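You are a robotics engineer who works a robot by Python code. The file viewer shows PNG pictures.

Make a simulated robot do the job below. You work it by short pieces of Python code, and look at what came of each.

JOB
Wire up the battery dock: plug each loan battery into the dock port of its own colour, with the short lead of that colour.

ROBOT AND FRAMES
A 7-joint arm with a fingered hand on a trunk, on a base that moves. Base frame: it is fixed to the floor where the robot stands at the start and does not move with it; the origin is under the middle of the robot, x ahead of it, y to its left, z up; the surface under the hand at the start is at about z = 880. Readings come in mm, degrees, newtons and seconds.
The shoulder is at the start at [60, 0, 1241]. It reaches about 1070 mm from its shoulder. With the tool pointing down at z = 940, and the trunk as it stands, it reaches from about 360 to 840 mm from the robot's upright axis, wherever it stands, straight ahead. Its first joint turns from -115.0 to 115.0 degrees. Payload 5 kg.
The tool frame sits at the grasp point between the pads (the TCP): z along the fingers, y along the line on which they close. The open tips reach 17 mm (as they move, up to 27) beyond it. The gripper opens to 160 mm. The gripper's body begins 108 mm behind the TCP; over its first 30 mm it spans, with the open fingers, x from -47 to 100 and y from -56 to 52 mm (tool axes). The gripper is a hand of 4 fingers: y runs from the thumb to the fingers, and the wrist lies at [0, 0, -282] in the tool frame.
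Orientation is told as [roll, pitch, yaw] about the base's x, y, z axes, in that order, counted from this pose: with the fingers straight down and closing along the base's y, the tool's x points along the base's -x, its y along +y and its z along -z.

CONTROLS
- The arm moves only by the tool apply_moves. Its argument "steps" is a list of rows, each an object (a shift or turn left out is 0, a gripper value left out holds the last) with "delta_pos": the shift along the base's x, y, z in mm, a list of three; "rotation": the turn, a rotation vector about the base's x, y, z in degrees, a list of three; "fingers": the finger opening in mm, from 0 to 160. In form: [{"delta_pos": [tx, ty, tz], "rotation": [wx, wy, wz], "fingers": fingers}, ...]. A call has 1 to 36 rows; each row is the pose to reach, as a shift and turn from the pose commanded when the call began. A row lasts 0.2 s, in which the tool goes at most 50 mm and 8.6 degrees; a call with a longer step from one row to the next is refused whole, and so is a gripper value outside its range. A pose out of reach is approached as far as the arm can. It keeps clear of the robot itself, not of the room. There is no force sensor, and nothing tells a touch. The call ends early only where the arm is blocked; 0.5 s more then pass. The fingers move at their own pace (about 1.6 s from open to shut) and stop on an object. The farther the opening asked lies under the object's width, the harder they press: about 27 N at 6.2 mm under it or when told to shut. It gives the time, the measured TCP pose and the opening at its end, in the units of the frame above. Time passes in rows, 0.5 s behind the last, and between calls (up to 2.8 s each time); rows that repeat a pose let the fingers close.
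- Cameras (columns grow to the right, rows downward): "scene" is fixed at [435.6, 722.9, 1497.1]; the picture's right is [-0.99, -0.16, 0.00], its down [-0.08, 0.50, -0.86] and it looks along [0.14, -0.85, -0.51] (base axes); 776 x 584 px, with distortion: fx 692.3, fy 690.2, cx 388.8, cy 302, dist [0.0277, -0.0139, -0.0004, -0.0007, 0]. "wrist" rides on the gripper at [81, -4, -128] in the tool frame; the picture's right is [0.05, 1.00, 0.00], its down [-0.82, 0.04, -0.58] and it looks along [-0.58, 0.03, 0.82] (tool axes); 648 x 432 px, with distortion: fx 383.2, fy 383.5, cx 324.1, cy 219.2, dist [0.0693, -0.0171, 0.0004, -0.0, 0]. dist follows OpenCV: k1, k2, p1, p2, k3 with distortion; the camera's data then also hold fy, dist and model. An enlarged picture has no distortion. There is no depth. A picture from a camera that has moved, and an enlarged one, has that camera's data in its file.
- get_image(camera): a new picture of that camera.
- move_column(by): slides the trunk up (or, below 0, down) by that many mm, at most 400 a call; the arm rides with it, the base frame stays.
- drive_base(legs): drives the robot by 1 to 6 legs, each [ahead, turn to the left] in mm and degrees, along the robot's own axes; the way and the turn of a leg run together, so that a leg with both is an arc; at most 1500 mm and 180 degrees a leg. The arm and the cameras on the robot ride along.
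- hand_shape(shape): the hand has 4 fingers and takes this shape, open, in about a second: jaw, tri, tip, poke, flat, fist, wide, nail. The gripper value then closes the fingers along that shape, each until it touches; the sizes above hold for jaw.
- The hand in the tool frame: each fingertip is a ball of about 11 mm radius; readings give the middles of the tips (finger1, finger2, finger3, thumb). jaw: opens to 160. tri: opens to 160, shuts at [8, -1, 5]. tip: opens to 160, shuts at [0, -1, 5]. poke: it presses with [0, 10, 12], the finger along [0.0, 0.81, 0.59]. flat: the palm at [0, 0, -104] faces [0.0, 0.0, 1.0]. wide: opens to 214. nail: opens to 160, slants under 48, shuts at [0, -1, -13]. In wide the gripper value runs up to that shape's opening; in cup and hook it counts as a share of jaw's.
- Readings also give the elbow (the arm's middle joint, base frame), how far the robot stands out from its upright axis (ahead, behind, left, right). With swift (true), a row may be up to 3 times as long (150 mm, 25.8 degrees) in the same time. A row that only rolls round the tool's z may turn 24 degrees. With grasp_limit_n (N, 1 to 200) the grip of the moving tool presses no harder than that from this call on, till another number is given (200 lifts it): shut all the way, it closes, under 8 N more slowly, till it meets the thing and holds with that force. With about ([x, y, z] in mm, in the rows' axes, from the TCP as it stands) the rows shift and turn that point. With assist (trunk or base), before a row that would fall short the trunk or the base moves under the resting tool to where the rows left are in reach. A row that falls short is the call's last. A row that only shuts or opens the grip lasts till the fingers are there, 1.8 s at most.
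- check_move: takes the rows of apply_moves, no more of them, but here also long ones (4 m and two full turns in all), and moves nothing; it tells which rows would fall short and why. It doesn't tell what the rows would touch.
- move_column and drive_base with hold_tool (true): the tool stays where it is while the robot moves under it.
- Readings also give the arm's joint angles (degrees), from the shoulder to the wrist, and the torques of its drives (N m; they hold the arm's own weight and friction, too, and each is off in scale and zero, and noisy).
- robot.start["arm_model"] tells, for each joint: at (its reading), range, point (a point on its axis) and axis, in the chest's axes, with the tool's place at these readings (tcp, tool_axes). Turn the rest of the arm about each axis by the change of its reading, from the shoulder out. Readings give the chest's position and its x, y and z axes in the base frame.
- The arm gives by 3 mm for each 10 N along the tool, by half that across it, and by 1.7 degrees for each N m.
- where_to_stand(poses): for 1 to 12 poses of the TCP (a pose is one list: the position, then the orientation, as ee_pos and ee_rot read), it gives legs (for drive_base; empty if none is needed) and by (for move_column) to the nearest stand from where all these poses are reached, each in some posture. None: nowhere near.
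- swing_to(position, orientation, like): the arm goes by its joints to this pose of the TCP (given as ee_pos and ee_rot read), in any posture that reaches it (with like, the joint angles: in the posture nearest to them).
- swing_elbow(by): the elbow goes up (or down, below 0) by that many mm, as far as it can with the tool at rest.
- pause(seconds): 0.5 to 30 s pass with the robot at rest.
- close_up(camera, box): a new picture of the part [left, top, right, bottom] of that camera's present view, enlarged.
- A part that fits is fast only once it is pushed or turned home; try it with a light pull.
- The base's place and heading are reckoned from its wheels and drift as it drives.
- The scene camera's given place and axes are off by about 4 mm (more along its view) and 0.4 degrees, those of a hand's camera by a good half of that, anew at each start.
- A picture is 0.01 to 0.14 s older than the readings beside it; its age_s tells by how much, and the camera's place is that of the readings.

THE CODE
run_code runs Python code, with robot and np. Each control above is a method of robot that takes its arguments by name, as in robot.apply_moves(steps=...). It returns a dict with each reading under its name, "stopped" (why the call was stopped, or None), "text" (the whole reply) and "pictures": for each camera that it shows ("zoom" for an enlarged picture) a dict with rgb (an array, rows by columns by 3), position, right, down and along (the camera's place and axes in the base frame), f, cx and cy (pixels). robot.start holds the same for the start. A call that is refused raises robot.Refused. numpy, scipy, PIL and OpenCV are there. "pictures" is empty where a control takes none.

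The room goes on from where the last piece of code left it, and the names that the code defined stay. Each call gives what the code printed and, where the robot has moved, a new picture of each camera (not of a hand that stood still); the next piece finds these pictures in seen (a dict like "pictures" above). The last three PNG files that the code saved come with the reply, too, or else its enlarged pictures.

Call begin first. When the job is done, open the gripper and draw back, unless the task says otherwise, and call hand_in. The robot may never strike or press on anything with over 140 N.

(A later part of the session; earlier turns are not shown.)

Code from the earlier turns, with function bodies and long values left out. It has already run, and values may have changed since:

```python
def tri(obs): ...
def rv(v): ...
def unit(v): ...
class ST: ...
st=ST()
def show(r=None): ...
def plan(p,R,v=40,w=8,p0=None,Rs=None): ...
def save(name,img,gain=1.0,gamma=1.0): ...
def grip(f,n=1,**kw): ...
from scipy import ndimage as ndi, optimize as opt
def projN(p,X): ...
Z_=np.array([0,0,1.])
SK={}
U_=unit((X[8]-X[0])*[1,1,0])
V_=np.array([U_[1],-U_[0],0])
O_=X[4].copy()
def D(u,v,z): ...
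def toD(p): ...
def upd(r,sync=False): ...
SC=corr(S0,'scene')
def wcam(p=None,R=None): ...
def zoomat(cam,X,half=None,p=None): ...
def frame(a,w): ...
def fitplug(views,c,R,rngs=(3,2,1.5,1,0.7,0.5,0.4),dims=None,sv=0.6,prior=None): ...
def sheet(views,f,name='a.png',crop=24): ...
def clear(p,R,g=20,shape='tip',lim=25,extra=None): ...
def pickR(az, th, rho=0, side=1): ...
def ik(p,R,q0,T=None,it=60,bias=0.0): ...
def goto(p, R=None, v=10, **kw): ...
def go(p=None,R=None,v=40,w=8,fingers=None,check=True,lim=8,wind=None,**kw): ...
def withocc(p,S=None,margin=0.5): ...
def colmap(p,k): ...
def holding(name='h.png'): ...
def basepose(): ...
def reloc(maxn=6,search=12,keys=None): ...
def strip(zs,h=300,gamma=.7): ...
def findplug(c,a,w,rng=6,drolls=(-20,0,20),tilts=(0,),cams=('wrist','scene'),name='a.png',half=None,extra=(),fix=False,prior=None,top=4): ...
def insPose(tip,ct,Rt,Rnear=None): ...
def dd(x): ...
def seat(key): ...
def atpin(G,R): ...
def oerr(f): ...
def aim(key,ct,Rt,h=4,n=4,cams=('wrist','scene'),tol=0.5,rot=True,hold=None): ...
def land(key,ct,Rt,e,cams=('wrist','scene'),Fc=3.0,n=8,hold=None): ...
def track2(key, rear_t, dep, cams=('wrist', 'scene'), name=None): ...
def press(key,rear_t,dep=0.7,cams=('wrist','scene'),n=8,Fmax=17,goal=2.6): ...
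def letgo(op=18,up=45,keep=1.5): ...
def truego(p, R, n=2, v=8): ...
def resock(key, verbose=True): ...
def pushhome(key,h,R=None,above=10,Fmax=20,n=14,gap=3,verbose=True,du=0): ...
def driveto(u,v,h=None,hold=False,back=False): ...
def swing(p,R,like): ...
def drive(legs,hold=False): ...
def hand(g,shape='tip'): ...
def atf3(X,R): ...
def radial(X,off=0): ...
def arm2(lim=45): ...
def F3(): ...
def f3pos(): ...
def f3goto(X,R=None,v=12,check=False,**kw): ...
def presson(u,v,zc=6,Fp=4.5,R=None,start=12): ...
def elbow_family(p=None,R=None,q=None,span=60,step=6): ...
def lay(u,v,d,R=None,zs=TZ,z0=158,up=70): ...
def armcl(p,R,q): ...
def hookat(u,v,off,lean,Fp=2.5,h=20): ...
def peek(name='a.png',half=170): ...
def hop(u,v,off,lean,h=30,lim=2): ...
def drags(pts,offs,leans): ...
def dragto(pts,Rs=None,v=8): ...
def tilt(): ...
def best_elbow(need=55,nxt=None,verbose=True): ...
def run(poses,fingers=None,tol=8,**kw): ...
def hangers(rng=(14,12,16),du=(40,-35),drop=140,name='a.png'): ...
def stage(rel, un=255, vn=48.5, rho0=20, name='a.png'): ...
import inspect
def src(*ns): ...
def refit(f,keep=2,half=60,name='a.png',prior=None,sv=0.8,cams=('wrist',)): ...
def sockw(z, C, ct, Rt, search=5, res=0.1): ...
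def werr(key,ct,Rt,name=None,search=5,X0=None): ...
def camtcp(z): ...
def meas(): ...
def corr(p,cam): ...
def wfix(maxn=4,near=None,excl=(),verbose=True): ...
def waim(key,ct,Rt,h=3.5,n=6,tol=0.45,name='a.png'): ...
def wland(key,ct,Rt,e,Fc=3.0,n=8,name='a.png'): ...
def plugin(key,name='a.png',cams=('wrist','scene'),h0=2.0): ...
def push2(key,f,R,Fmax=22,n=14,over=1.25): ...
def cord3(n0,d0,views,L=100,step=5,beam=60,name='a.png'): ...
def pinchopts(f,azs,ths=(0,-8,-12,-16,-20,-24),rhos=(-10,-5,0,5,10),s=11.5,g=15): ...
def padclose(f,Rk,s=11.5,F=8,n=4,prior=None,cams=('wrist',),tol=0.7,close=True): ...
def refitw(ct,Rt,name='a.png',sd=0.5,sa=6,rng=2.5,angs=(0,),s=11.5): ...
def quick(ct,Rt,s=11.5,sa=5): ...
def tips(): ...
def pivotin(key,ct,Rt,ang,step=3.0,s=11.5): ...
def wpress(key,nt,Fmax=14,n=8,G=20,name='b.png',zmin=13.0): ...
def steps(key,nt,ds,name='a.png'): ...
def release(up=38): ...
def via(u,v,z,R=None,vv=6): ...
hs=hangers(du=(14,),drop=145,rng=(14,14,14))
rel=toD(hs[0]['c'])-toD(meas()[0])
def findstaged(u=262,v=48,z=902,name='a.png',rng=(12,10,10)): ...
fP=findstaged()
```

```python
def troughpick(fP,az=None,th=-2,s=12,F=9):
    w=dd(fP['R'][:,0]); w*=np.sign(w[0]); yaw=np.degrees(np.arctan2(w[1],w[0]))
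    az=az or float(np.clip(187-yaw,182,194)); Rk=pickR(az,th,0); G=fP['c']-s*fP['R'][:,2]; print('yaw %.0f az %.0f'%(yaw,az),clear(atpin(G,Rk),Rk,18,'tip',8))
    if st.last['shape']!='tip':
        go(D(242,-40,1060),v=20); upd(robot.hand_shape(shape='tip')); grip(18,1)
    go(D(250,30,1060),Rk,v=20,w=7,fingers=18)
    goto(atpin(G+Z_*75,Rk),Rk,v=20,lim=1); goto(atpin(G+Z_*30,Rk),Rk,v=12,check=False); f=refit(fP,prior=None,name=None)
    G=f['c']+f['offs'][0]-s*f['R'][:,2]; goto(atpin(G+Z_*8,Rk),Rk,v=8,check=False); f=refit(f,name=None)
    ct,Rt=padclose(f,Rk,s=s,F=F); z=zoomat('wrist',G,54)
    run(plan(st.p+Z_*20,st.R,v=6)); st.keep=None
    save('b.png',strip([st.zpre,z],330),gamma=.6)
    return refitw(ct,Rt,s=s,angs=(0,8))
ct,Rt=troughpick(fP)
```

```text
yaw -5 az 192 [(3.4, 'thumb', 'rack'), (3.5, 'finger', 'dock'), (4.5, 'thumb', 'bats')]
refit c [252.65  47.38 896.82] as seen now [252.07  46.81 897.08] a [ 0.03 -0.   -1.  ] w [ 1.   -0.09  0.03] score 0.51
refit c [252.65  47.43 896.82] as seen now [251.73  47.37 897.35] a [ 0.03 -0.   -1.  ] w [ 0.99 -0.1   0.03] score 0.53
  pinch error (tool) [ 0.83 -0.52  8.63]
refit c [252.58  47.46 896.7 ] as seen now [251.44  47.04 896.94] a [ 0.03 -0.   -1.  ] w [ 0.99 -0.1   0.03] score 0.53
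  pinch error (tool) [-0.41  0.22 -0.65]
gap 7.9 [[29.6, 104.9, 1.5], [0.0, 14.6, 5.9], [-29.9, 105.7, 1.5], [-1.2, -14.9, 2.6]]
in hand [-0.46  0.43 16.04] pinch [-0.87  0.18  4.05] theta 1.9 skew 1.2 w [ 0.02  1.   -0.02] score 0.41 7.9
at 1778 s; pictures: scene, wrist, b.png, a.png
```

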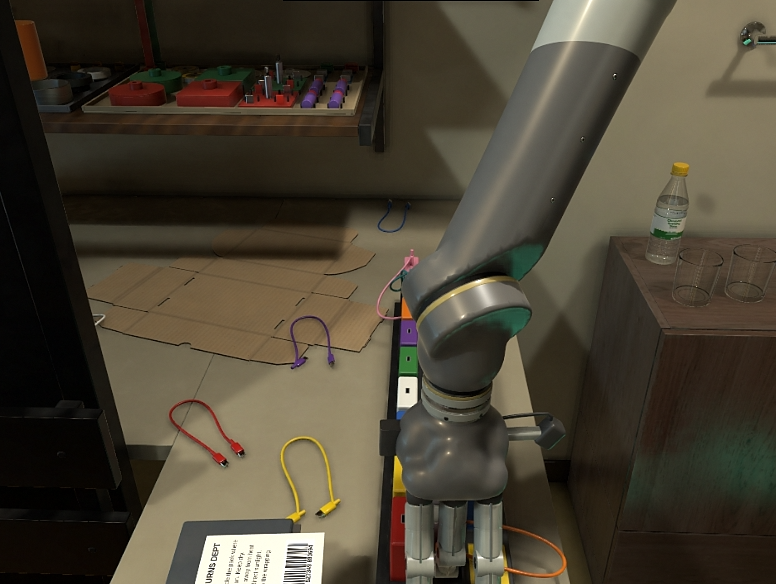

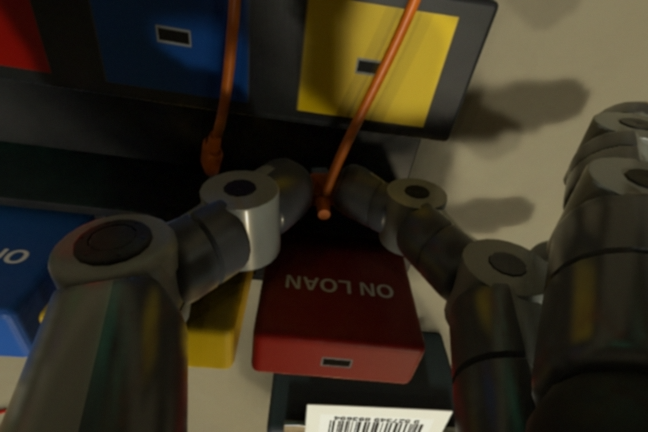

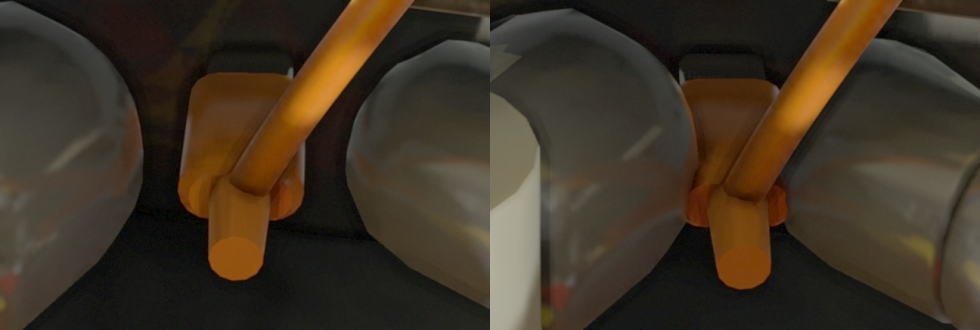

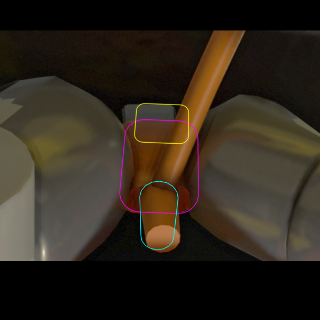

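```python
def inhand2(ct,Rt,s=12,name='a.png',cams=('wrist','scene'),ths=(0,),skews=(-7,-3,1),yaws=(0,)):
    pm,Rm=meas(); c=pm+Rm@ct; R=Rm@Rt
    V=[zoomat(cam,c-5*R[:,2],60 if cam=='wrist' else None) for cam in cams]; V[0]['sv']=0.01
    if len(V)>1: V[1]['sv']=0.9
    V=[withocc(p,margin=0) for p in V]; n0=ct-s*Rt[:,2]; n0[1]=-1.0; res=[]; r=unit(pm+Rm@n0-V[0]['position'])
    for th in ths:
      for sk in skews:
        for yw in yaws:
            a=rv([0,th,0])@unit(Rt[:,2]*[1,0,1]); a=unit(a+np.array([0,np.tan(np.radians(sk)),0])); Ra=Rm@frame(a,rv([0,0,yw])@Rt[:,0]); ca=pm+Rm@n0+s*Ra[:,2]
            pr=lambda cc,RR: np.r_[(cc-s*RR[:,2]-pm-Rm@n0)@r/(0.8 if len(V)>1 else 0.1)]
            res.append(fitplug(V,ca,Ra,rngs=(1.8,1.2,.8,.5,.4),prior=pr))
    f=max(res,key=lambda f:f['score']); ct=Rm.T@(f['c']-pm); Rt=Rm.T@f['R']; a=Rt[:,2]
    print('in hand',ct,'pinch',ct-s*a,'theta %.1f skew %.1f'%(np.degrees(np.arctan2(a[0],a[2])),np.degrees(np.arcsin(a[1]))),'w',Rt[:,0],[round(g['score'],2) for g in res],f['offs'][-1],st.last['finger_gap'])
    if name: sheet(V,f,name)
    return ct,Rt
def liftlead():
    run(plan(st.p+Z_*70,st.R,v=10))
    go(D(230,0,1130),v=14,check=False); go(D(150,-20,1200),pickR(140,0,0),v=14,w=5); go(D(60,-40,1230),pickR(105,0,0),v=14,w=5)
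    upd(robot.pause(seconds=1.5))
liftlead(); ct,Rt=inhand2(ct,Rt)
```

```text
in hand [-0.92 -1.18 16.5 ] pinch [-1.11 -0.32  4.53] theta 0.9 skew -4.1 w [0.01 1.   0.07] [0.48, 0.56, 0.58] [ 0.53 -0.2   0.08] 7.9
at 1793 s; pictures: scene, wrist, a.png
```

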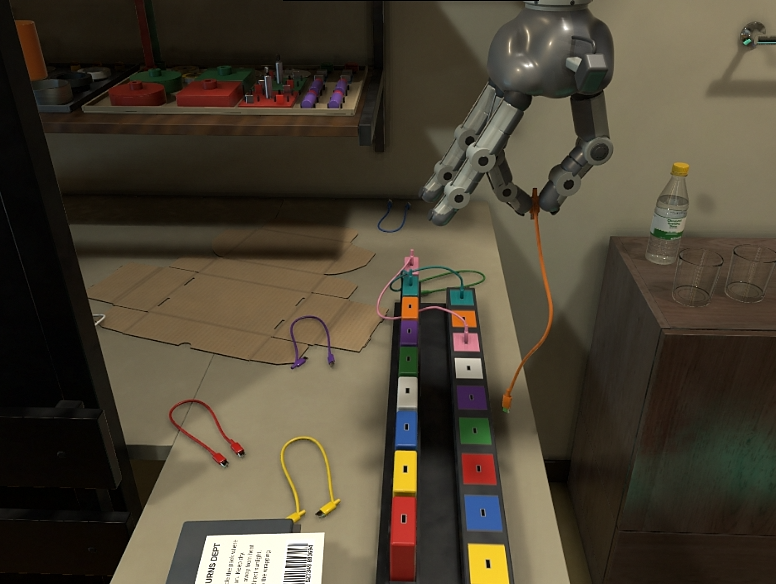

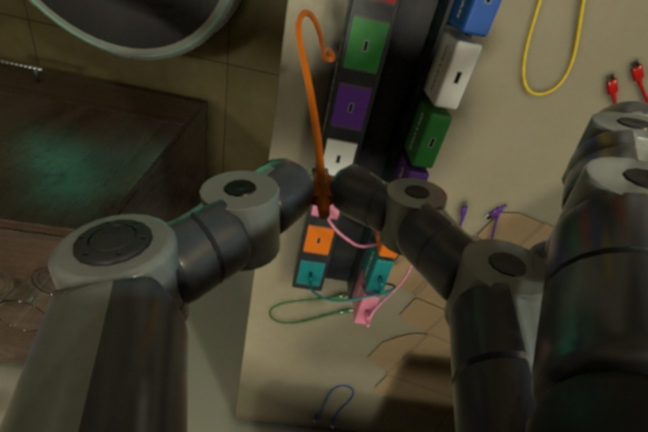

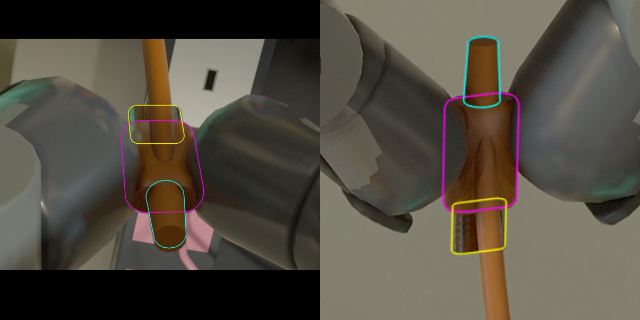

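```python
def drape(key,ct,Rt,ue,h=8):
    pI,RI=insPose(SK[key]+Z_*h,ct,Rt,pickR(187,0,0)); ub=toD(SK[key])[0]; print(dd(RI[:,1]),dd(RI[:,2]),clear(pI-Z_*(h+3),RI,7,'tip',12))
    go(D((60+ue)/2,-130,1225),pickR(150,0,0),v=16,w=5); go(D(ue,-170,1210),RI,v=16,w=5); upd(robot.pause(seconds=1))
    go(D(ue,-165,1070),v=14); go(D(ue,-90,1060),v=10); go(D((ue+ub)/2,20,1050),v=10)
    goto(pI+Z_*14,RI,v=8); goto(pI,RI,v=5,check=False)
key='Borange'; drape(key,ct,Rt,-95)
e,s,X=werr(key,ct,Rt,'a.png'); print(dd(e),s,dd(X-SK[key]))
```

```text
[1.   0.01 0.07] [ 0.07  0.02 -1.  ] [(3.6, 'thumb', 'bats'), (5.4, 'finger', 'bats')]
[ 2.45 -0.14  7.5 ] 3.6553289890289307 [-1.1  0.3  0. ]
at 1815 s; pictures: scene, wrist, a.png
```

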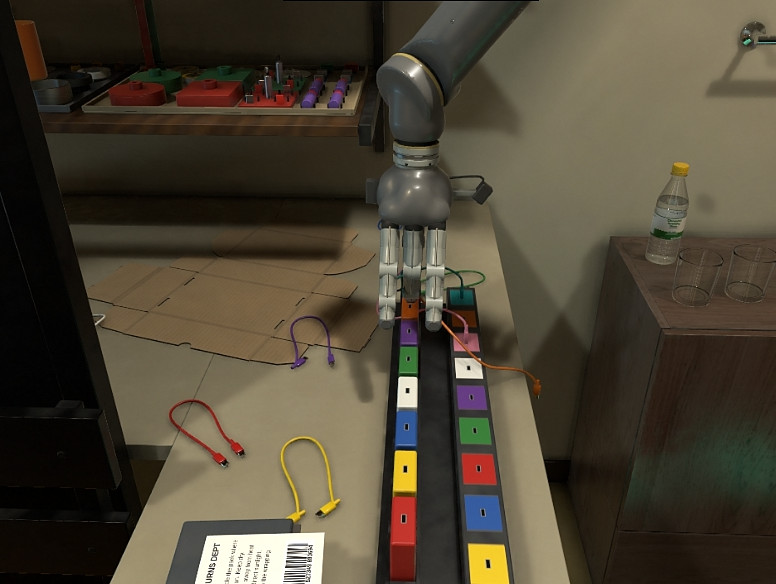

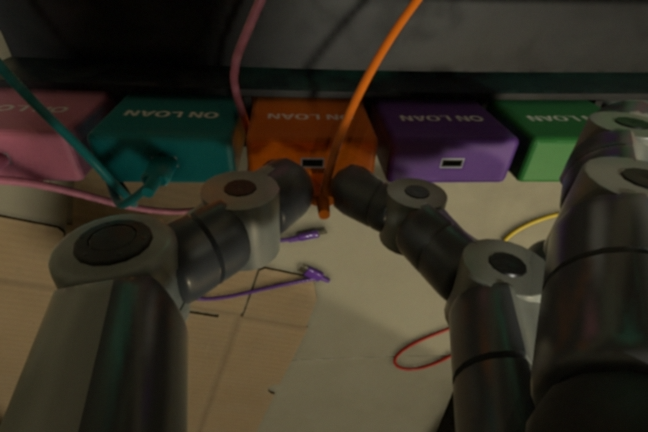

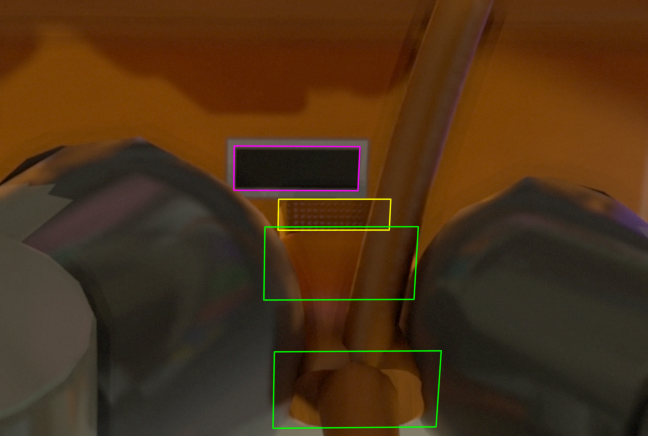

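```python
e=waim(key,ct,Rt,h=3.0,tol=0.45,name='b.png')
e=wland(key,ct,Rt,e,Fc=2.5)
```

```text
aim [ 2.45 -0.14  4.5 ] 3.7
  aim [-0.15 -0.62  1.52] 1.9
  aim [ 0.03 -0.42  0.18] 1.9
  land [-0.04  0.26  0.93] F [-0.1  0.3 -0.4] 1.7
  land [-0.12  0.24  0.15] F [-0.1  0.4 -0.5] 1.4
  land [-0.3  -0.25  0.08] F [0.  0.  1.8] 1.3
  land [-0.39 -0.22 -0.41] F [0.1 0.  2.8] 1.2
at 1819 s; pictures: scene, wrist, b.png, a.png
```

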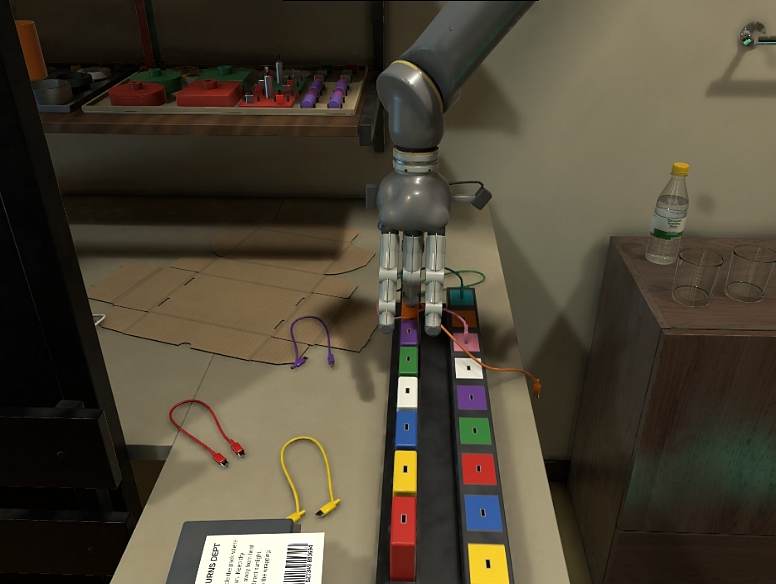

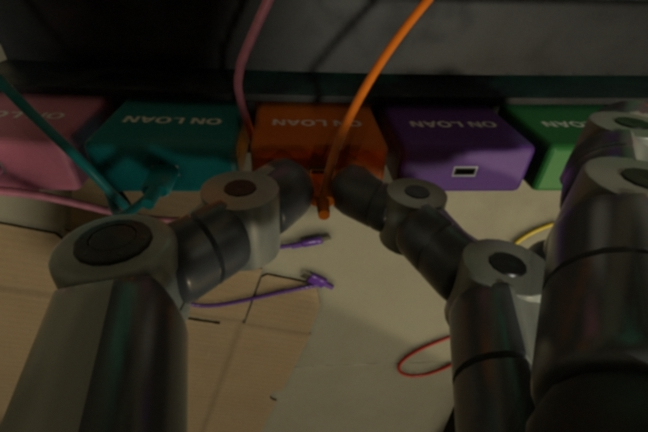

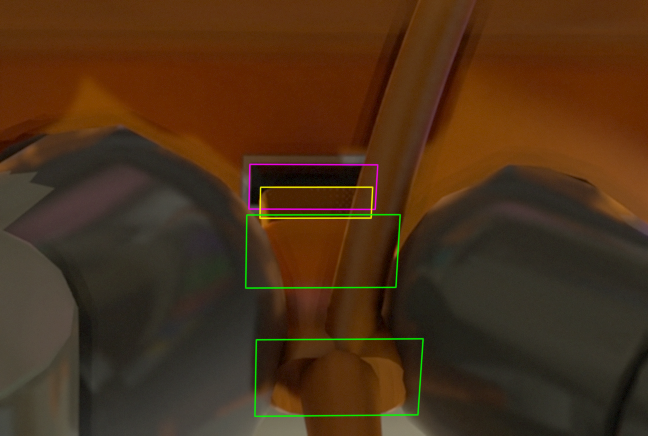

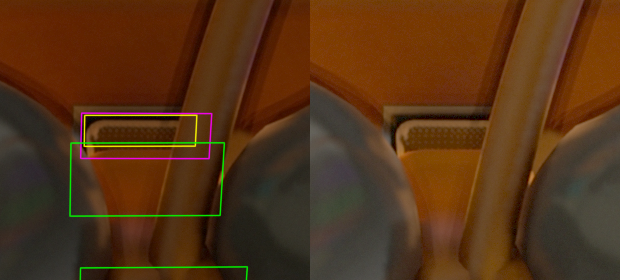

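```python
st.steer=0
wpress(key,ct-12*Rt[:,2],Fmax=15,n=10,zmin=12.5); print(tips())
```

```text
press pinch-S [-2.1  0.4 15.7] F [-0.3  0.4  2.7] 7.8
  press pinch-S [-1.1  1.7 15.7] F [-1.4  0.1  4. ] 8.0
  press pinch-S [-0.9  1.5 15.3] F [-1.4  0.1  5.5] 8.1
  press pinch-S [-0.8 -0.1 14.7] F [-1.5  0.6  5.9] 8.1
  press pinch-S [-1.3  0.6 14.4] F [-1.6  0.4  7.6] 8.2
  press pinch-S [-1.2 -0.  14.3] F [-0.4  1.3  8.7] 8.3
  press pinch-S [-1.4  0.1 14. ] F [ 0.  -0.5 12.5] 8.3
  press pinch-S [-1.4  0.3 13.9] F [-1.4 -0.2 14.5] 8.8
  press pinch-S [-1.7  0.7 11.8] F [-1.4 -1.  16.6] 9.1
[[ -25.8   54.4 1005.2]
 [-119.6   84.   993.6]
 [ -26.8  113.9 1006.5]
 [-146.3   84.7  993.5]]
at 1823 s; pictures: scene, wrist, b.png
```

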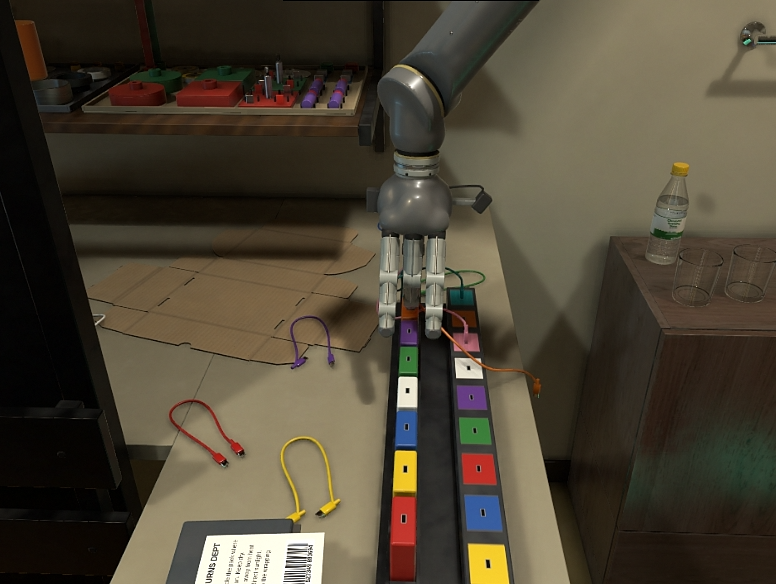

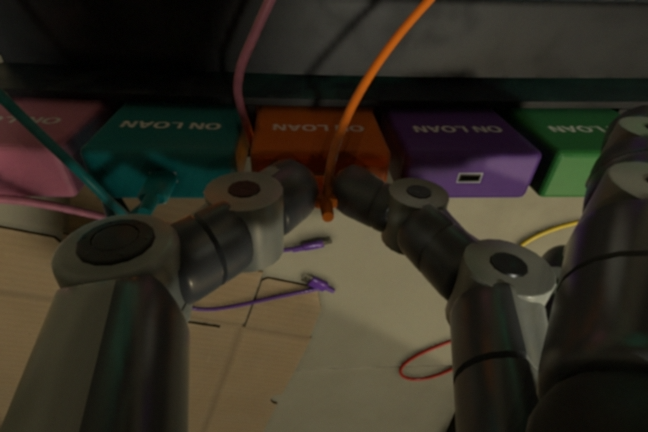

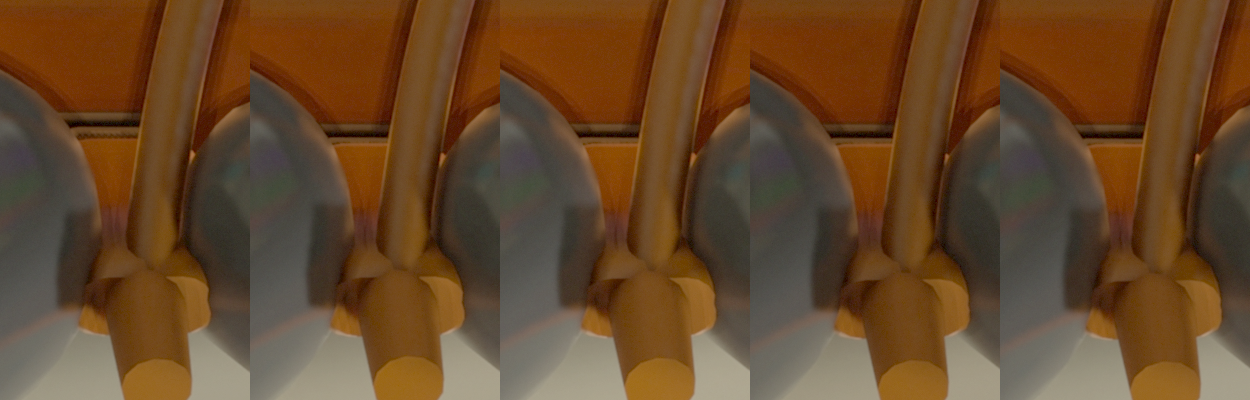

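```python
def finish(key,R=None,n=3):
    R=pickR(187,0,0) if R is None else R
    release(52); f=plugin(key)
    for i in range(n):
        h=f['c'][2]-SK[key][2]
        if h<0.6 and i: break
        if f['score']<0.3 or h>6: raise RuntimeError('look first')
        push2(key,f,R,Fmax=28,over=0.9,n=16); run(plan(st.p+Z_*14,st.R,v=15)); f=plugin(key)
    return f
f=finish(key)
```

```text
cmd-meas [-0.31  3.67 -4.23]
Borange showing 3.3 lean u,v [1.8 1.9] rear [ 0.55  0.84 19.82] score 0.55
[-0. -0.  0.] [(35.8, 0, 0, 0), (35.8, 0, 0, 0), (34.4, 4, 0, 0), (34.4, 3, 0, 1), (34.1, 7, 1, -1), (33.6, 7, 0, 1), (34.6, 10, 2, 0), (31.6, 9, 0, 0), (30.8, 8, 1, 0), (30.7, 13, 0, 0), (30.5, 14, 1, 0), (30.7, 16, 2, 0), (30.5, 16, 0, 2), (30.4, 22, 1, 0), (29.7, 24, 0, 0), (30.1, 26, 2, -1)]
Borange showing 0.3 lean u,v [0.4 0.6] rear [-0.36  0.1  16.77] score 0.57
at 1843 s; pictures: scene, wrist, a.png
```

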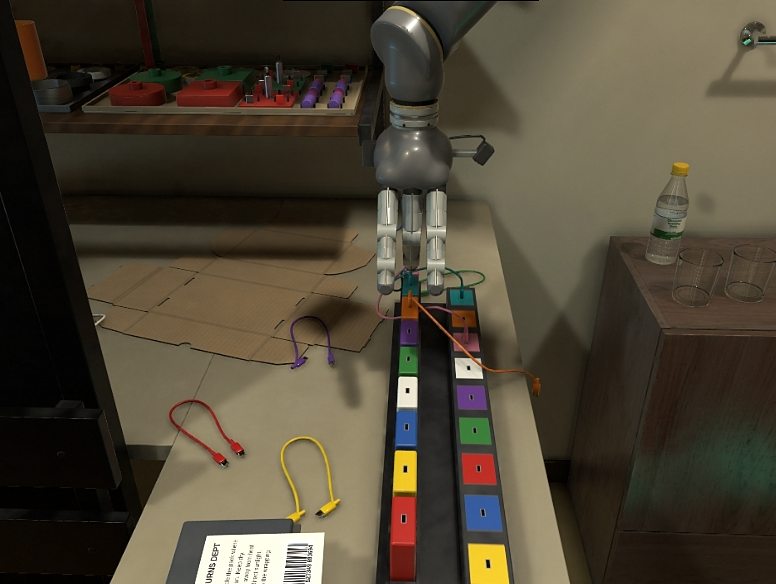

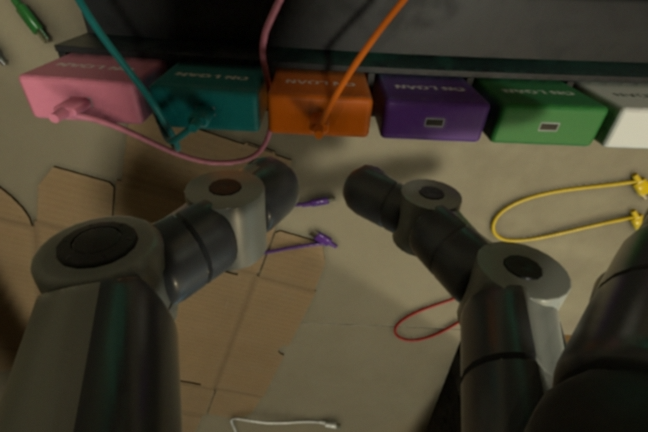

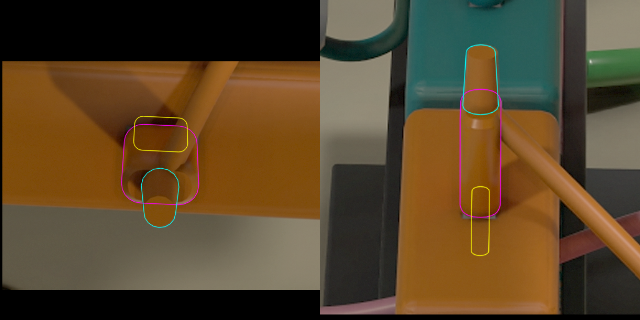

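```python
seat(key)
def blob3(views,box,step=2.5,sig=3.0):
    G=np.stack(np.meshgrid(*[np.arange(a,b,step) for a,b in box],indexing='ij'),-1).reshape(-1,3); X=O_+G[:,:1]*U_+G[:,1:2]*V_+G[:,2:]*Z_; s=1
    for p in views:
        ppm=p['f']/np.linalg.norm(X.mean(0)-p['position']); M=ndi.gaussian_filter(colmap(p,1.0),sig*ppm); uv=projN(p,X)
        s=s*ndi.map_coordinates(M,[uv[:,1],uv[:,0]],order=1,cval=0)
    i=np.argmax(s); print('blob',G[i],'%.2f'%s[i]); return X[i]
def findfree(u,box=None,move=True):
    if move: go(D(u,-20,1080),v=20); go(D(u,-150,1000),pickR(187,-12,0),v=20,fingers=50)
    box=box or [(u-70,u+70),(-175,-92),(805,900)]; C=D(*np.mean(box,1))
    V=[zoomat('wrist',C,210),zoomat('scene',C,75)]; X=blob3(V,box); st.keep=None
    f=findplug(X-Z_*8,-Z_,U_,rng=7,drolls=(-60,-30,0,30,60,90),tilts=(-15,0,15),name='a.png',fix=True,top=5); st.keep=st.V[:2]
    save('b.png',strip(V,380),gamma=.6); return f
fP=findfree(-70)
```

```text
blob [-100.  -105.   862.5] 0.93
plug c [-102.26 -105.73  853.17] a [-0.06 -0.02 -1.  ] w [-0.43  0.91  0.  ] score 0.32 offs [0.07 0.03 0.05]
at 1847 s; pictures: scene, wrist, a.png, b.png
```

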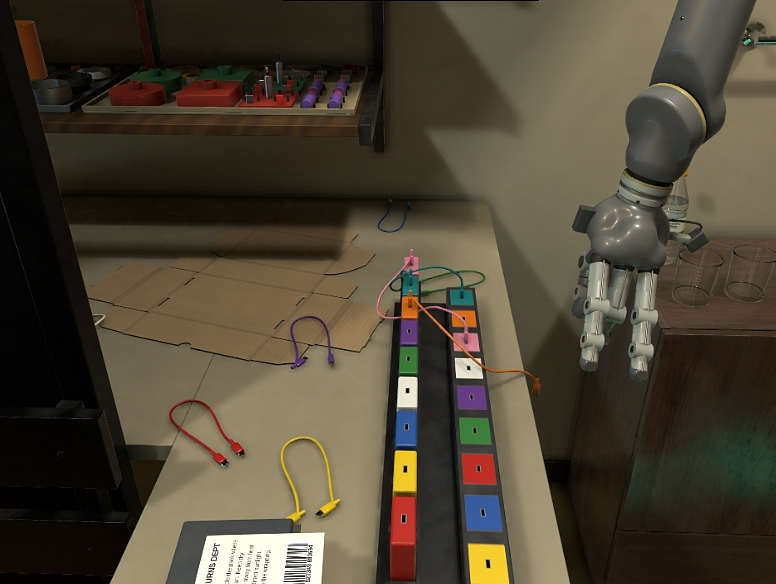

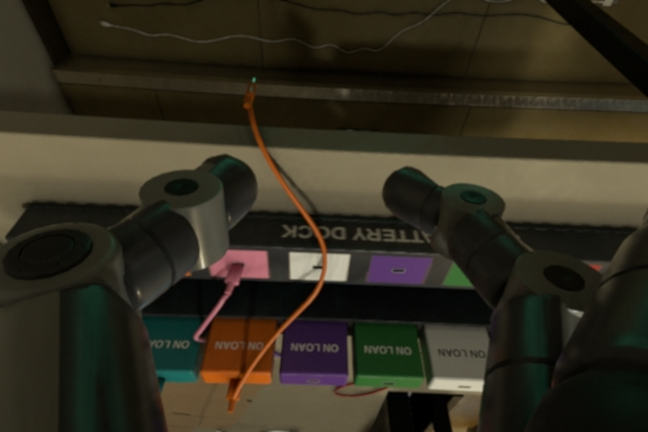

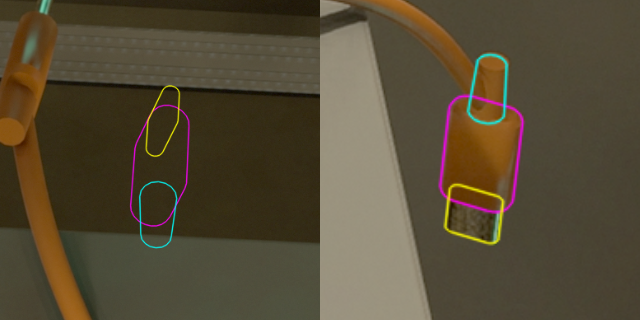

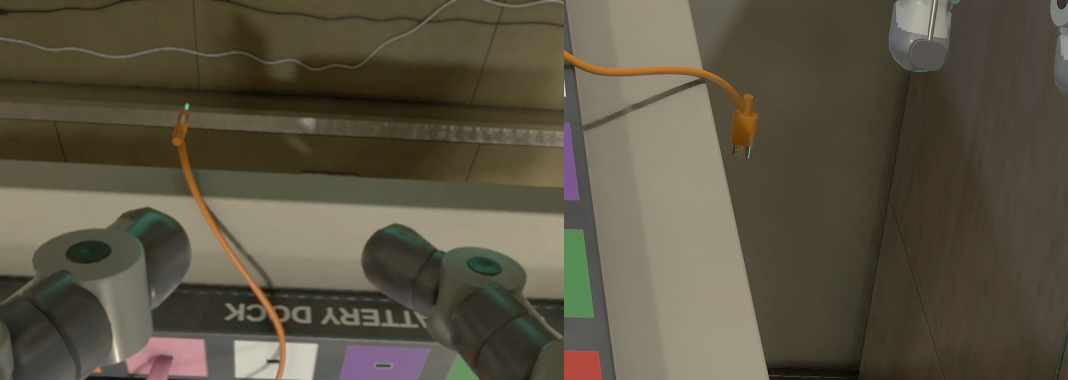

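```python
def click(pw,ps,rolls=(-60,-30,0,30,60,90),tilts=(0,)):
    # pw, ps: the body's middle in the full wrist and scene pictures
    X,e=tri([(wcam(),*pw),(SC,*ps)]); print(toD(X),e); st.keep=None
    f=findplug(X-Z_*8,-Z_,U_,rng=4,drolls=rolls,tilts=tilts,name='a.png',fix=True,top=5); st.keep=st.V[:2]; return f
fP=click((250,96),(537,386))
```

```text
[-123.   -110.85  849.12] [0.21, 0.21]
plug c [-123.17 -110.37  836.82] a [-0.01 -0.01 -1.  ] w [-0.34  0.94 -0.01] score 0.52 offs [0.16 0.04 0.04]
at 1847 s; pictures: a.png
```

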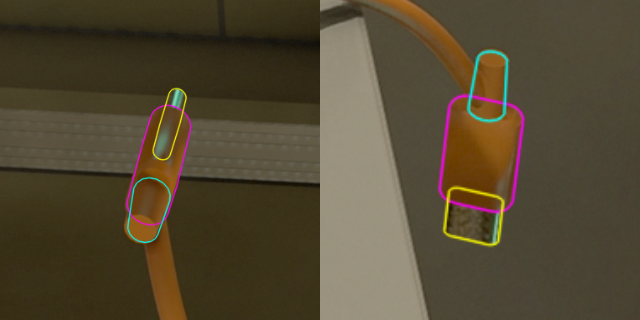

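```python
pinchopts(fP,range(178,206,3),ths=(0,-8,-12,-16),rhos=(0,5,10),s=12,g=15)
for th in (0,-10,-20):
  for rho in (0,-5):
    Rk=pickR(277,th,rho); p=atpin(SK['Porange']+Z_*14,Rk); q,e=ik(p,Rk,st.last['joint angles']); print(th,rho,clear(p,Rk,5,'tip',14),np.round(q),round(e,1) if np.isscalar(e) else e)
show()
```

```text
[(0.3, 199, 0, 0, 58, ['thumb']), (0.2, 196, 0, 5, 61, ['outer']), (-0.2, 196, 0, 10, 62, ['thumb']), (-1.1, 199, 0, 5, 58, ['thumb'])]
[(5.6, 196, -8, 10, 62, ['thumb']), (5.0, 199, -8, 0, 58, ['thumb']), (4.1, 199, -8, 5, 58, ['thumb']), (4.0, 196, -8, 5, 61, ['outer'])]
[(7.4, 196, -12, 10, 62, ['thumb']), (6.3, 199, -12, 0, 58, ['thumb']), (6.3, 199, -12, 5, 58, ['thumb']), (5.8, 196, -12, 0, 61, ['outer'])]
[(8.1, 193, -16, 10, 65, ['outer']), (7.9, 196, -16, 10, 62, ['thumb']), (7.5, 196, -16, 5, 61, ['thumb']), (7.3, 196, -16, 0, 61, ['thumb'])]
0 0 [(2.7, 'finger', 'dock'), (3.0, 'thumb', 'dock'), (6.6, 'thumb', 'bats')] [  69.   70.   60.  102.  -99.   63. -170.] 0.2
0 -5 [(1.5, 'finger', 'dock'), (4.2, 'thumb', 'dock'), (13.3, 'thumb', 'bats')] [  70.   71.   58.  104.  -99.   58. -170.] 0.1
-10 0 [(2.7, 'finger', 'dock'), (3.0, 'thumb', 'dock'), (6.2, 'thumb', 'bats')] [  80.   74.   68.  101.  -99.   63. -170.] 0.5
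-10 -5 [(1.5, 'finger', 'dock'), (4.2, 'thumb', 'dock'), (12.8, 'thumb', 'bats')] [  81.   74.   67.  104. -100.   58. -169.] 0.4
-20 0 [(2.8, 'finger', 'dock'), (2.9, 'thumb', 'dock'), (5.1, 'thumb', 'bats')] [  89.   78.   74.  100.  -99.   64. -168.] 0.8
-20 -5 [(1.6, 'finger', 'dock'), (4.1, 'thumb', 'dock'), (11.3, 'thumb', 'bats')] [  90.   78.   73.  103. -100.   58. -168.] 0.7
t 1846.8 pos [306.5, -102.0, 997.3] rot [-0.1, -11.8, 7.3] gap 49.9 stop None
  q [38.5, 29.8, 14.9, 144.4, 19.7, -4.2, -140.1] elbow [148.2, -120.9, 1659.6] base [-92.8, 10.5, 1.0] chest [-93.0, 10.0, 1341.0] out [425.0, 302.0, 345.0, 345.0]
at 1847 s; pictures: none, as the robot has not moved
```

```python
def edgepick(fP,Rk,s=12,F=8,op=18):
    G=fP['c']-s*fP['R'][:,2]; p=atpin(G,Rk); print(clear(p,Rk,op,'tip',12))
    go(p-V_*42+Z_*110,Rk,v=20,fingers=op); go(p-V_*42+Z_*10,Rk,v=15); grip(op,1)
    f=refit(fP,prior=None,name=None,cams=('wrist','scene')); st.keep=st.V[:3]
    G=f['c']+f['offs'][0]-s*f['R'][:,2]
    goto(atpin(G,Rk)-V_*12,Rk,v=8,check=False); f=refit(f,name=None)
    ct,Rt=padclose(f,Rk,s=s,F=F); z=zoomat('wrist',G,60); st.keep=None
    run(plan(st.p-V_*8+Z_*10,st.R,v=5)); save('b.png',strip([st.zpre,z],330),gamma=.6)
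    return ct,Rt
ct,Rt=edgepick(fP,pickR(193,-14,7)); print(ct,Rt)
ct,Rt=inhand2(ct,Rt,cams=('wrist',),ths=(0,10),skews=(-5,0),yaws=(-26,-13,0,13,26))
```

```text
[(2.4, 'outer', 'table'), (8.5, 'thumb', 'table')]
refit c [-123.42 -110.48  836.83] as seen now [-124.94 -110.25  837.39] a [-0.01 -0.   -1.  ] w [-0.38  0.93 -0.  ] score 0.55
refit c [-123.45 -110.45  836.93] as seen now [-123.96 -110.59  836.57] a [-0.01 -0.   -1.  ] w [-0.37  0.93 -0.  ] score 0.59
  pinch error (tool) [-10.84   0.18   5.18]
refit c [-123.41 -110.47  837.07] as seen now [-124.16 -110.01  837.36] a [-0.01 -0.   -1.  ] w [-0.37  0.93  0.  ] score 0.59
  pinch error (tool) [-0.37  0.9  -0.75]
gap 1.8 [[30.1, 116.8, -7.8], [0.0, 9.7, 5.7], [-29.8, 115.6, -7.4], [-0.1, -14.0, 3.6]]
[ 2.6  -1.95 15.77] [[-0.87  0.42  0.25]
 [-0.46 -0.88 -0.12]
 [ 0.16 -0.22  0.96]]
in hand [ 4.14 -0.95 16.  ] pinch [ 0.28 -0.91  4.64] theta 18.8 skew -0.2 w [-0.53 -0.83  0.18] [0.13, 0.22, 0.27, 0.26, 0.28, 0.27, 0.29, 0.25, 0.32, 0.33, 0.21, 0.33, 0.27, 0.3, 0.34, 0.26, 0.23, 0.25, 0.26, 0.28] [0. 0. 0.] 1.8
at 1855 s; pictures: scene, wrist, b.png, a.png
```

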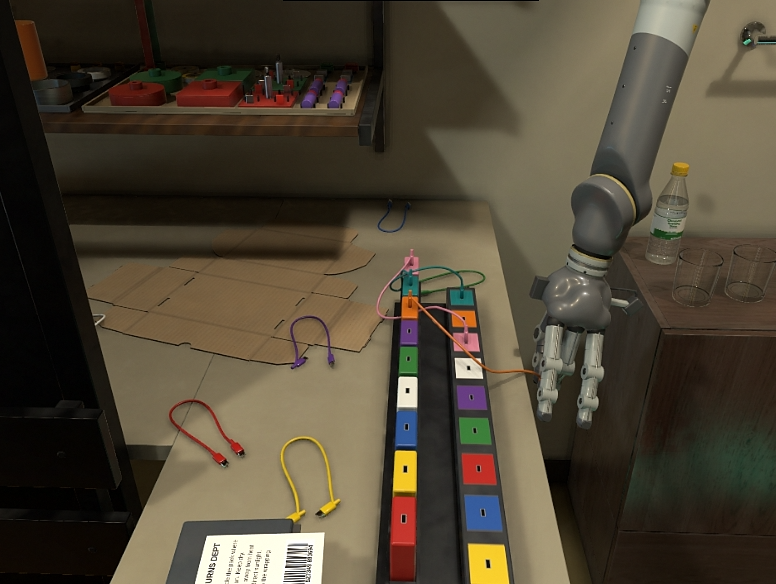

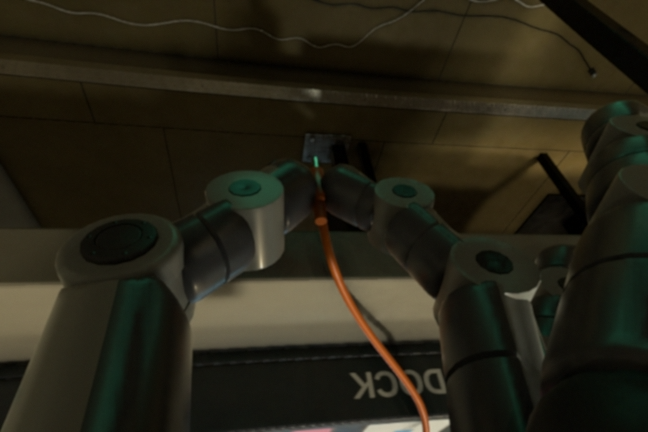

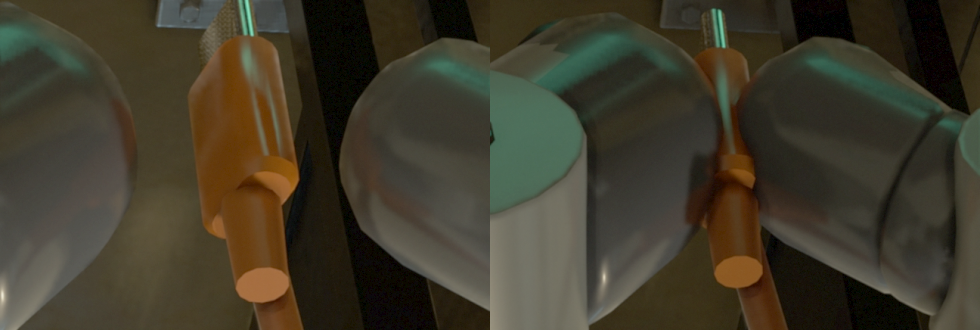

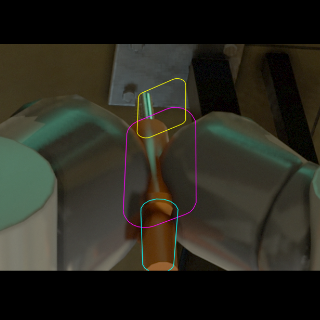

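```python
a=unit([np.sin(np.radians(15)),-0.07,np.cos(np.radians(15))]); Rt=frame(a,[1,0.1,0]); ct=np.array([0,-1.2,4.5])+12*a
key='Porange'
pI,RI=insPose(SK[key]+Z_*4,ct,Rt,pickR(277,-14,0)); print(dd(RI[:,1]),dd(RI[:,2]),clear(pI-Z_*7,RI,3,'tip',20))
go(D(-125,-122,915),v=10,check=False); go(D(-150,-100,985),pickR(225,-12,4),v=10,w=5,lim=3)
go(pI+Z_*32-V_*12,RI,v=8,w=5,lim=3); show()
ct,Rt=inhand2(ct,Rt,ths=(-8,0,8),skews=(-5,0),yaws=(-8,8))
```

```text
[-0.12 -0.99  0.07] [ 0.25 -0.1  -0.96] [(1.1, 'thumb', 'bats'), (3.8, 'thumb', 'dock'), (5.4, 'finger', 'dock'), (10.5, 'thumb', 'plBteal')]
long way round 302
t 1871.9 pos [458.8, -210.5, 979.4] rot [4.1, -15.1, 103.3] gap 1.8 stop None
  q [-0.9, 64.2, -45.1, 90.0, 32.8, 78.1, 80.1] elbow [325.8, -3.8, 1481.5] base [-92.8, 10.5, 1.0] chest [-93.0, 9.3, 1339.6] out [644.0, 302.0, 345.0, 368.0]
in hand [ 1.22 -3.04 15.21] pinch [-1.65 -1.74  3.63] theta 13.9 skew -6.2 w [ 0.97  0.04 -0.24] [0.41, 0.41, 0.41, 0.42, 0.41, 0.52, 0.42, 0.33, 0.39, 0.38, 0.24, 0.32] [-0.64  0.02 -0.06] 1.8
at 1872 s; pictures: scene, wrist, a.png
```

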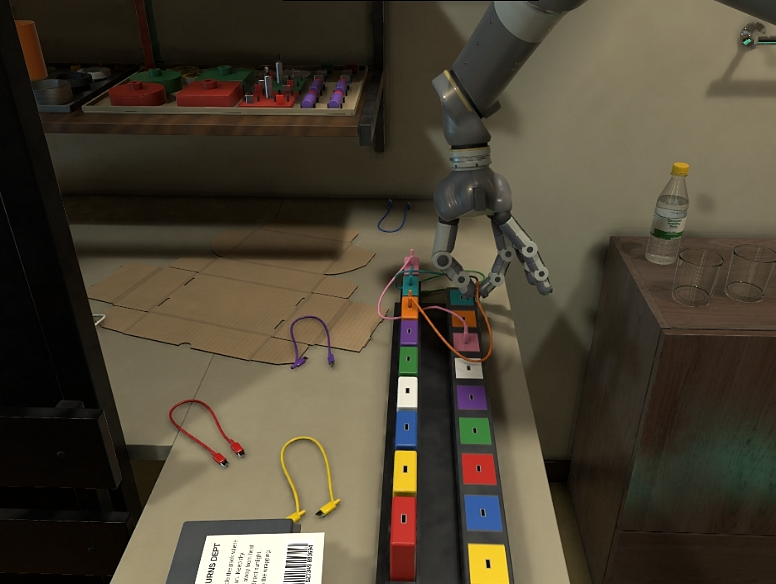

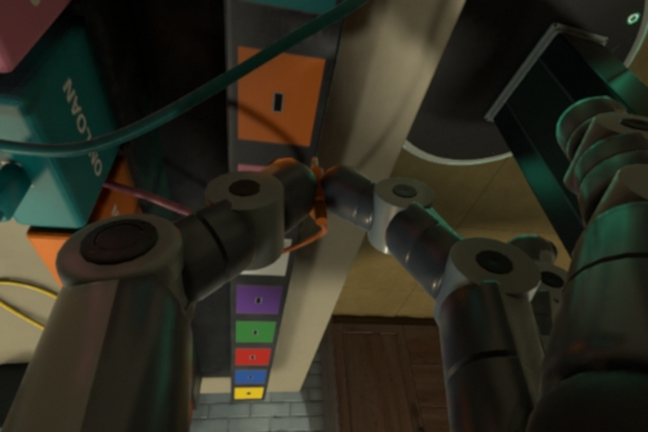

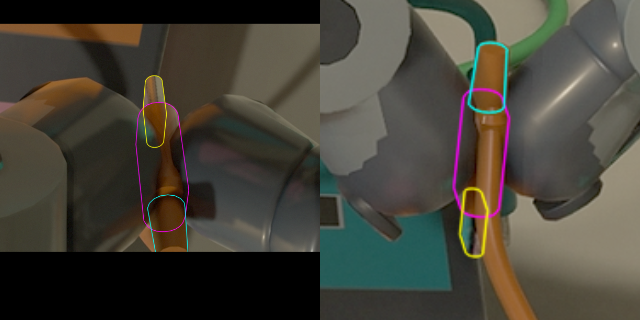

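```python
_go0=go
def go(p=None,R=None,v=40,w=8,fingers=None,check=True,lim=8,wind=None,**kw):
    if getattr(st,'nowind',False) and wind is None: wind=0
    return _go0(p,R,v,w,fingers,check,lim,wind,**kw)
st.nowind=True
pI,RI=insPose(SK[key]+Z_*12,ct,Rt); print(dd(RI[:,1]),dd(RI[:,2]),clear(pI-Z_*15,RI,3,'tip',20))
goto(pI,RI,v=6,check=False)
ct,Rt=inhand2(ct,Rt,s=11.3,ths=(-5,0,5),skews=(-7,-3),yaws=(-5,5))
e,s,X=werr(key,ct,Rt,'b.png'); print(dd(e),s,dd(X-SK[key]))
```

```text
[-0.04 -0.99  0.11] [ 0.24 -0.11 -0.96] [(-0.4, 'thumb', 'bats'), (2.2, 'thumb', 'dock'), (4.7, 'finger', 'dock'), (11.1, 'thumb', 'plBteal')]
in hand [ 1.15 -3.67 15.54] pinch [-1.96 -2.7   4.71] theta 16.0 skew -4.9 w [ 0.95  0.16 -0.26] [0.39, 0.42, 0.44, 0.45, 0.43, 0.44, 0.43, 0.43, 0.46, 0.43, 0.43, 0.44] [-1.7  -0.31  0.23] 1.8
[-1.27  1.85 11.15] 2.8961002826690674 [-1.1  1.1  0. ]
at 1873 s; pictures: scene, wrist, a.png, b.png
```

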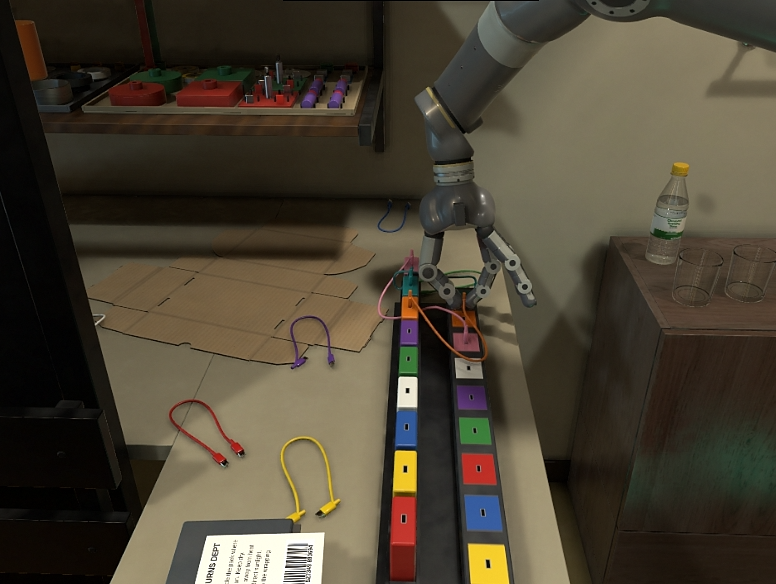

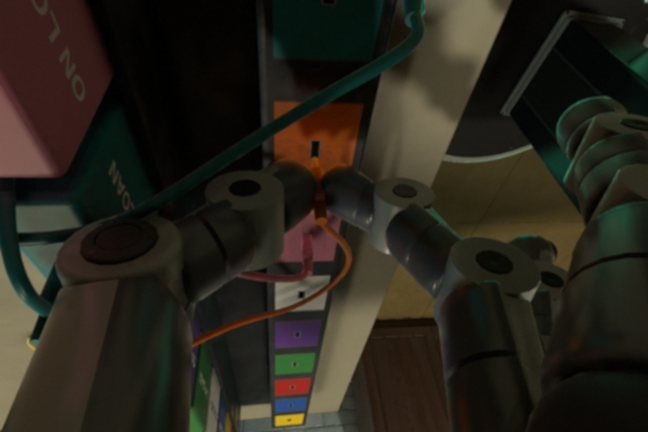

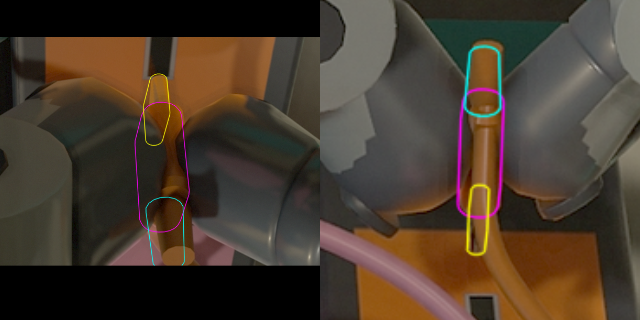

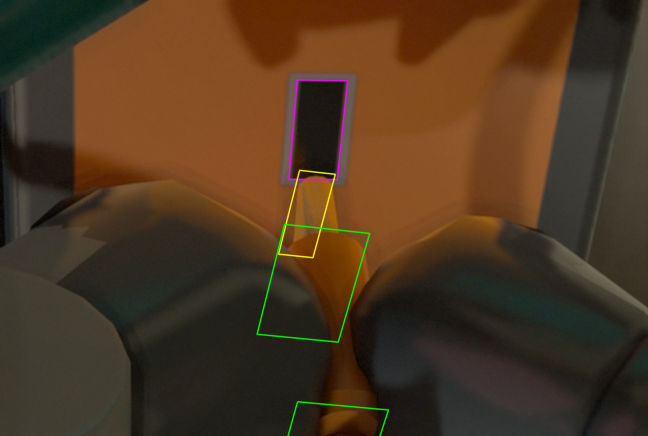

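```python
_s=inspect.getsource(fitplug); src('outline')
exec(_s.replace("(1,0.8,0.6)[k]","st.wts[k]").replace("np.mean(np.exp(-0.5*(e[:,0]/0.12)**2)*np.clip(e[:,1]/0.25,0,1))","np.average(np.exp(-0.5*(e[:,0]/0.12)**2)*np.clip(e[:,1]/0.25,0,1),weights=np.concatenate([np.full(len(q[2]),(st.wts[q[1]]/(1,0.8,0.6)[q[1]])**2+1e-3) for q in data]))"),globals())
st.wts=(1,0.8,0.6)
z=zoomat('wrist',meas()[0]-Z_*2,66); zs=zoomat('scene',meas()[0]-Z_*8,22); save('a.png',strip([z,zs],432),gamma=.55)
```

```text
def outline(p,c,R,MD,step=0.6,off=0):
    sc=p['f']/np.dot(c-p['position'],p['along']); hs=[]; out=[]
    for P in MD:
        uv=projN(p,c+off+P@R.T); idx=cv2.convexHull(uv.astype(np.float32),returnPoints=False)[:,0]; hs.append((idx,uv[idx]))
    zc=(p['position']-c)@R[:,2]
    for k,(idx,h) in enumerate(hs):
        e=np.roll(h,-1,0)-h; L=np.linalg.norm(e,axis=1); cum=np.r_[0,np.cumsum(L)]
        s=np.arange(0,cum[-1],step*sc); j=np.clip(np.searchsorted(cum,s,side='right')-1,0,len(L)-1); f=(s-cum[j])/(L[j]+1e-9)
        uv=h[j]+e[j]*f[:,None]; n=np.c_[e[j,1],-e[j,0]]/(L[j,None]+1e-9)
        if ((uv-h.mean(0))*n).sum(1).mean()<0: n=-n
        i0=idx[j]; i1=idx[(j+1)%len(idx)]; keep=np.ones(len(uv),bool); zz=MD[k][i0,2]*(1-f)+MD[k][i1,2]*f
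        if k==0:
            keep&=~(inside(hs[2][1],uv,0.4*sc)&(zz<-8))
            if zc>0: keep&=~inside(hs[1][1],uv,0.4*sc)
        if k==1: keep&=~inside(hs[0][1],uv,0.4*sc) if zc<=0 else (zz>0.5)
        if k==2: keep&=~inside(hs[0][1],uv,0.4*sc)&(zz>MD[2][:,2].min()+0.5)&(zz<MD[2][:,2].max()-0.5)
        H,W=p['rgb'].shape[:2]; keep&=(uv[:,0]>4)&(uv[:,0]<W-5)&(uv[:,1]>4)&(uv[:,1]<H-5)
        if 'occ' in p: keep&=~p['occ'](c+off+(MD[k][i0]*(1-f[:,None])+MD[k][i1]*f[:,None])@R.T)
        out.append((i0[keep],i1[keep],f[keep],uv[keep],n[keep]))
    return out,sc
at 1873 s; pictures: a.png
```

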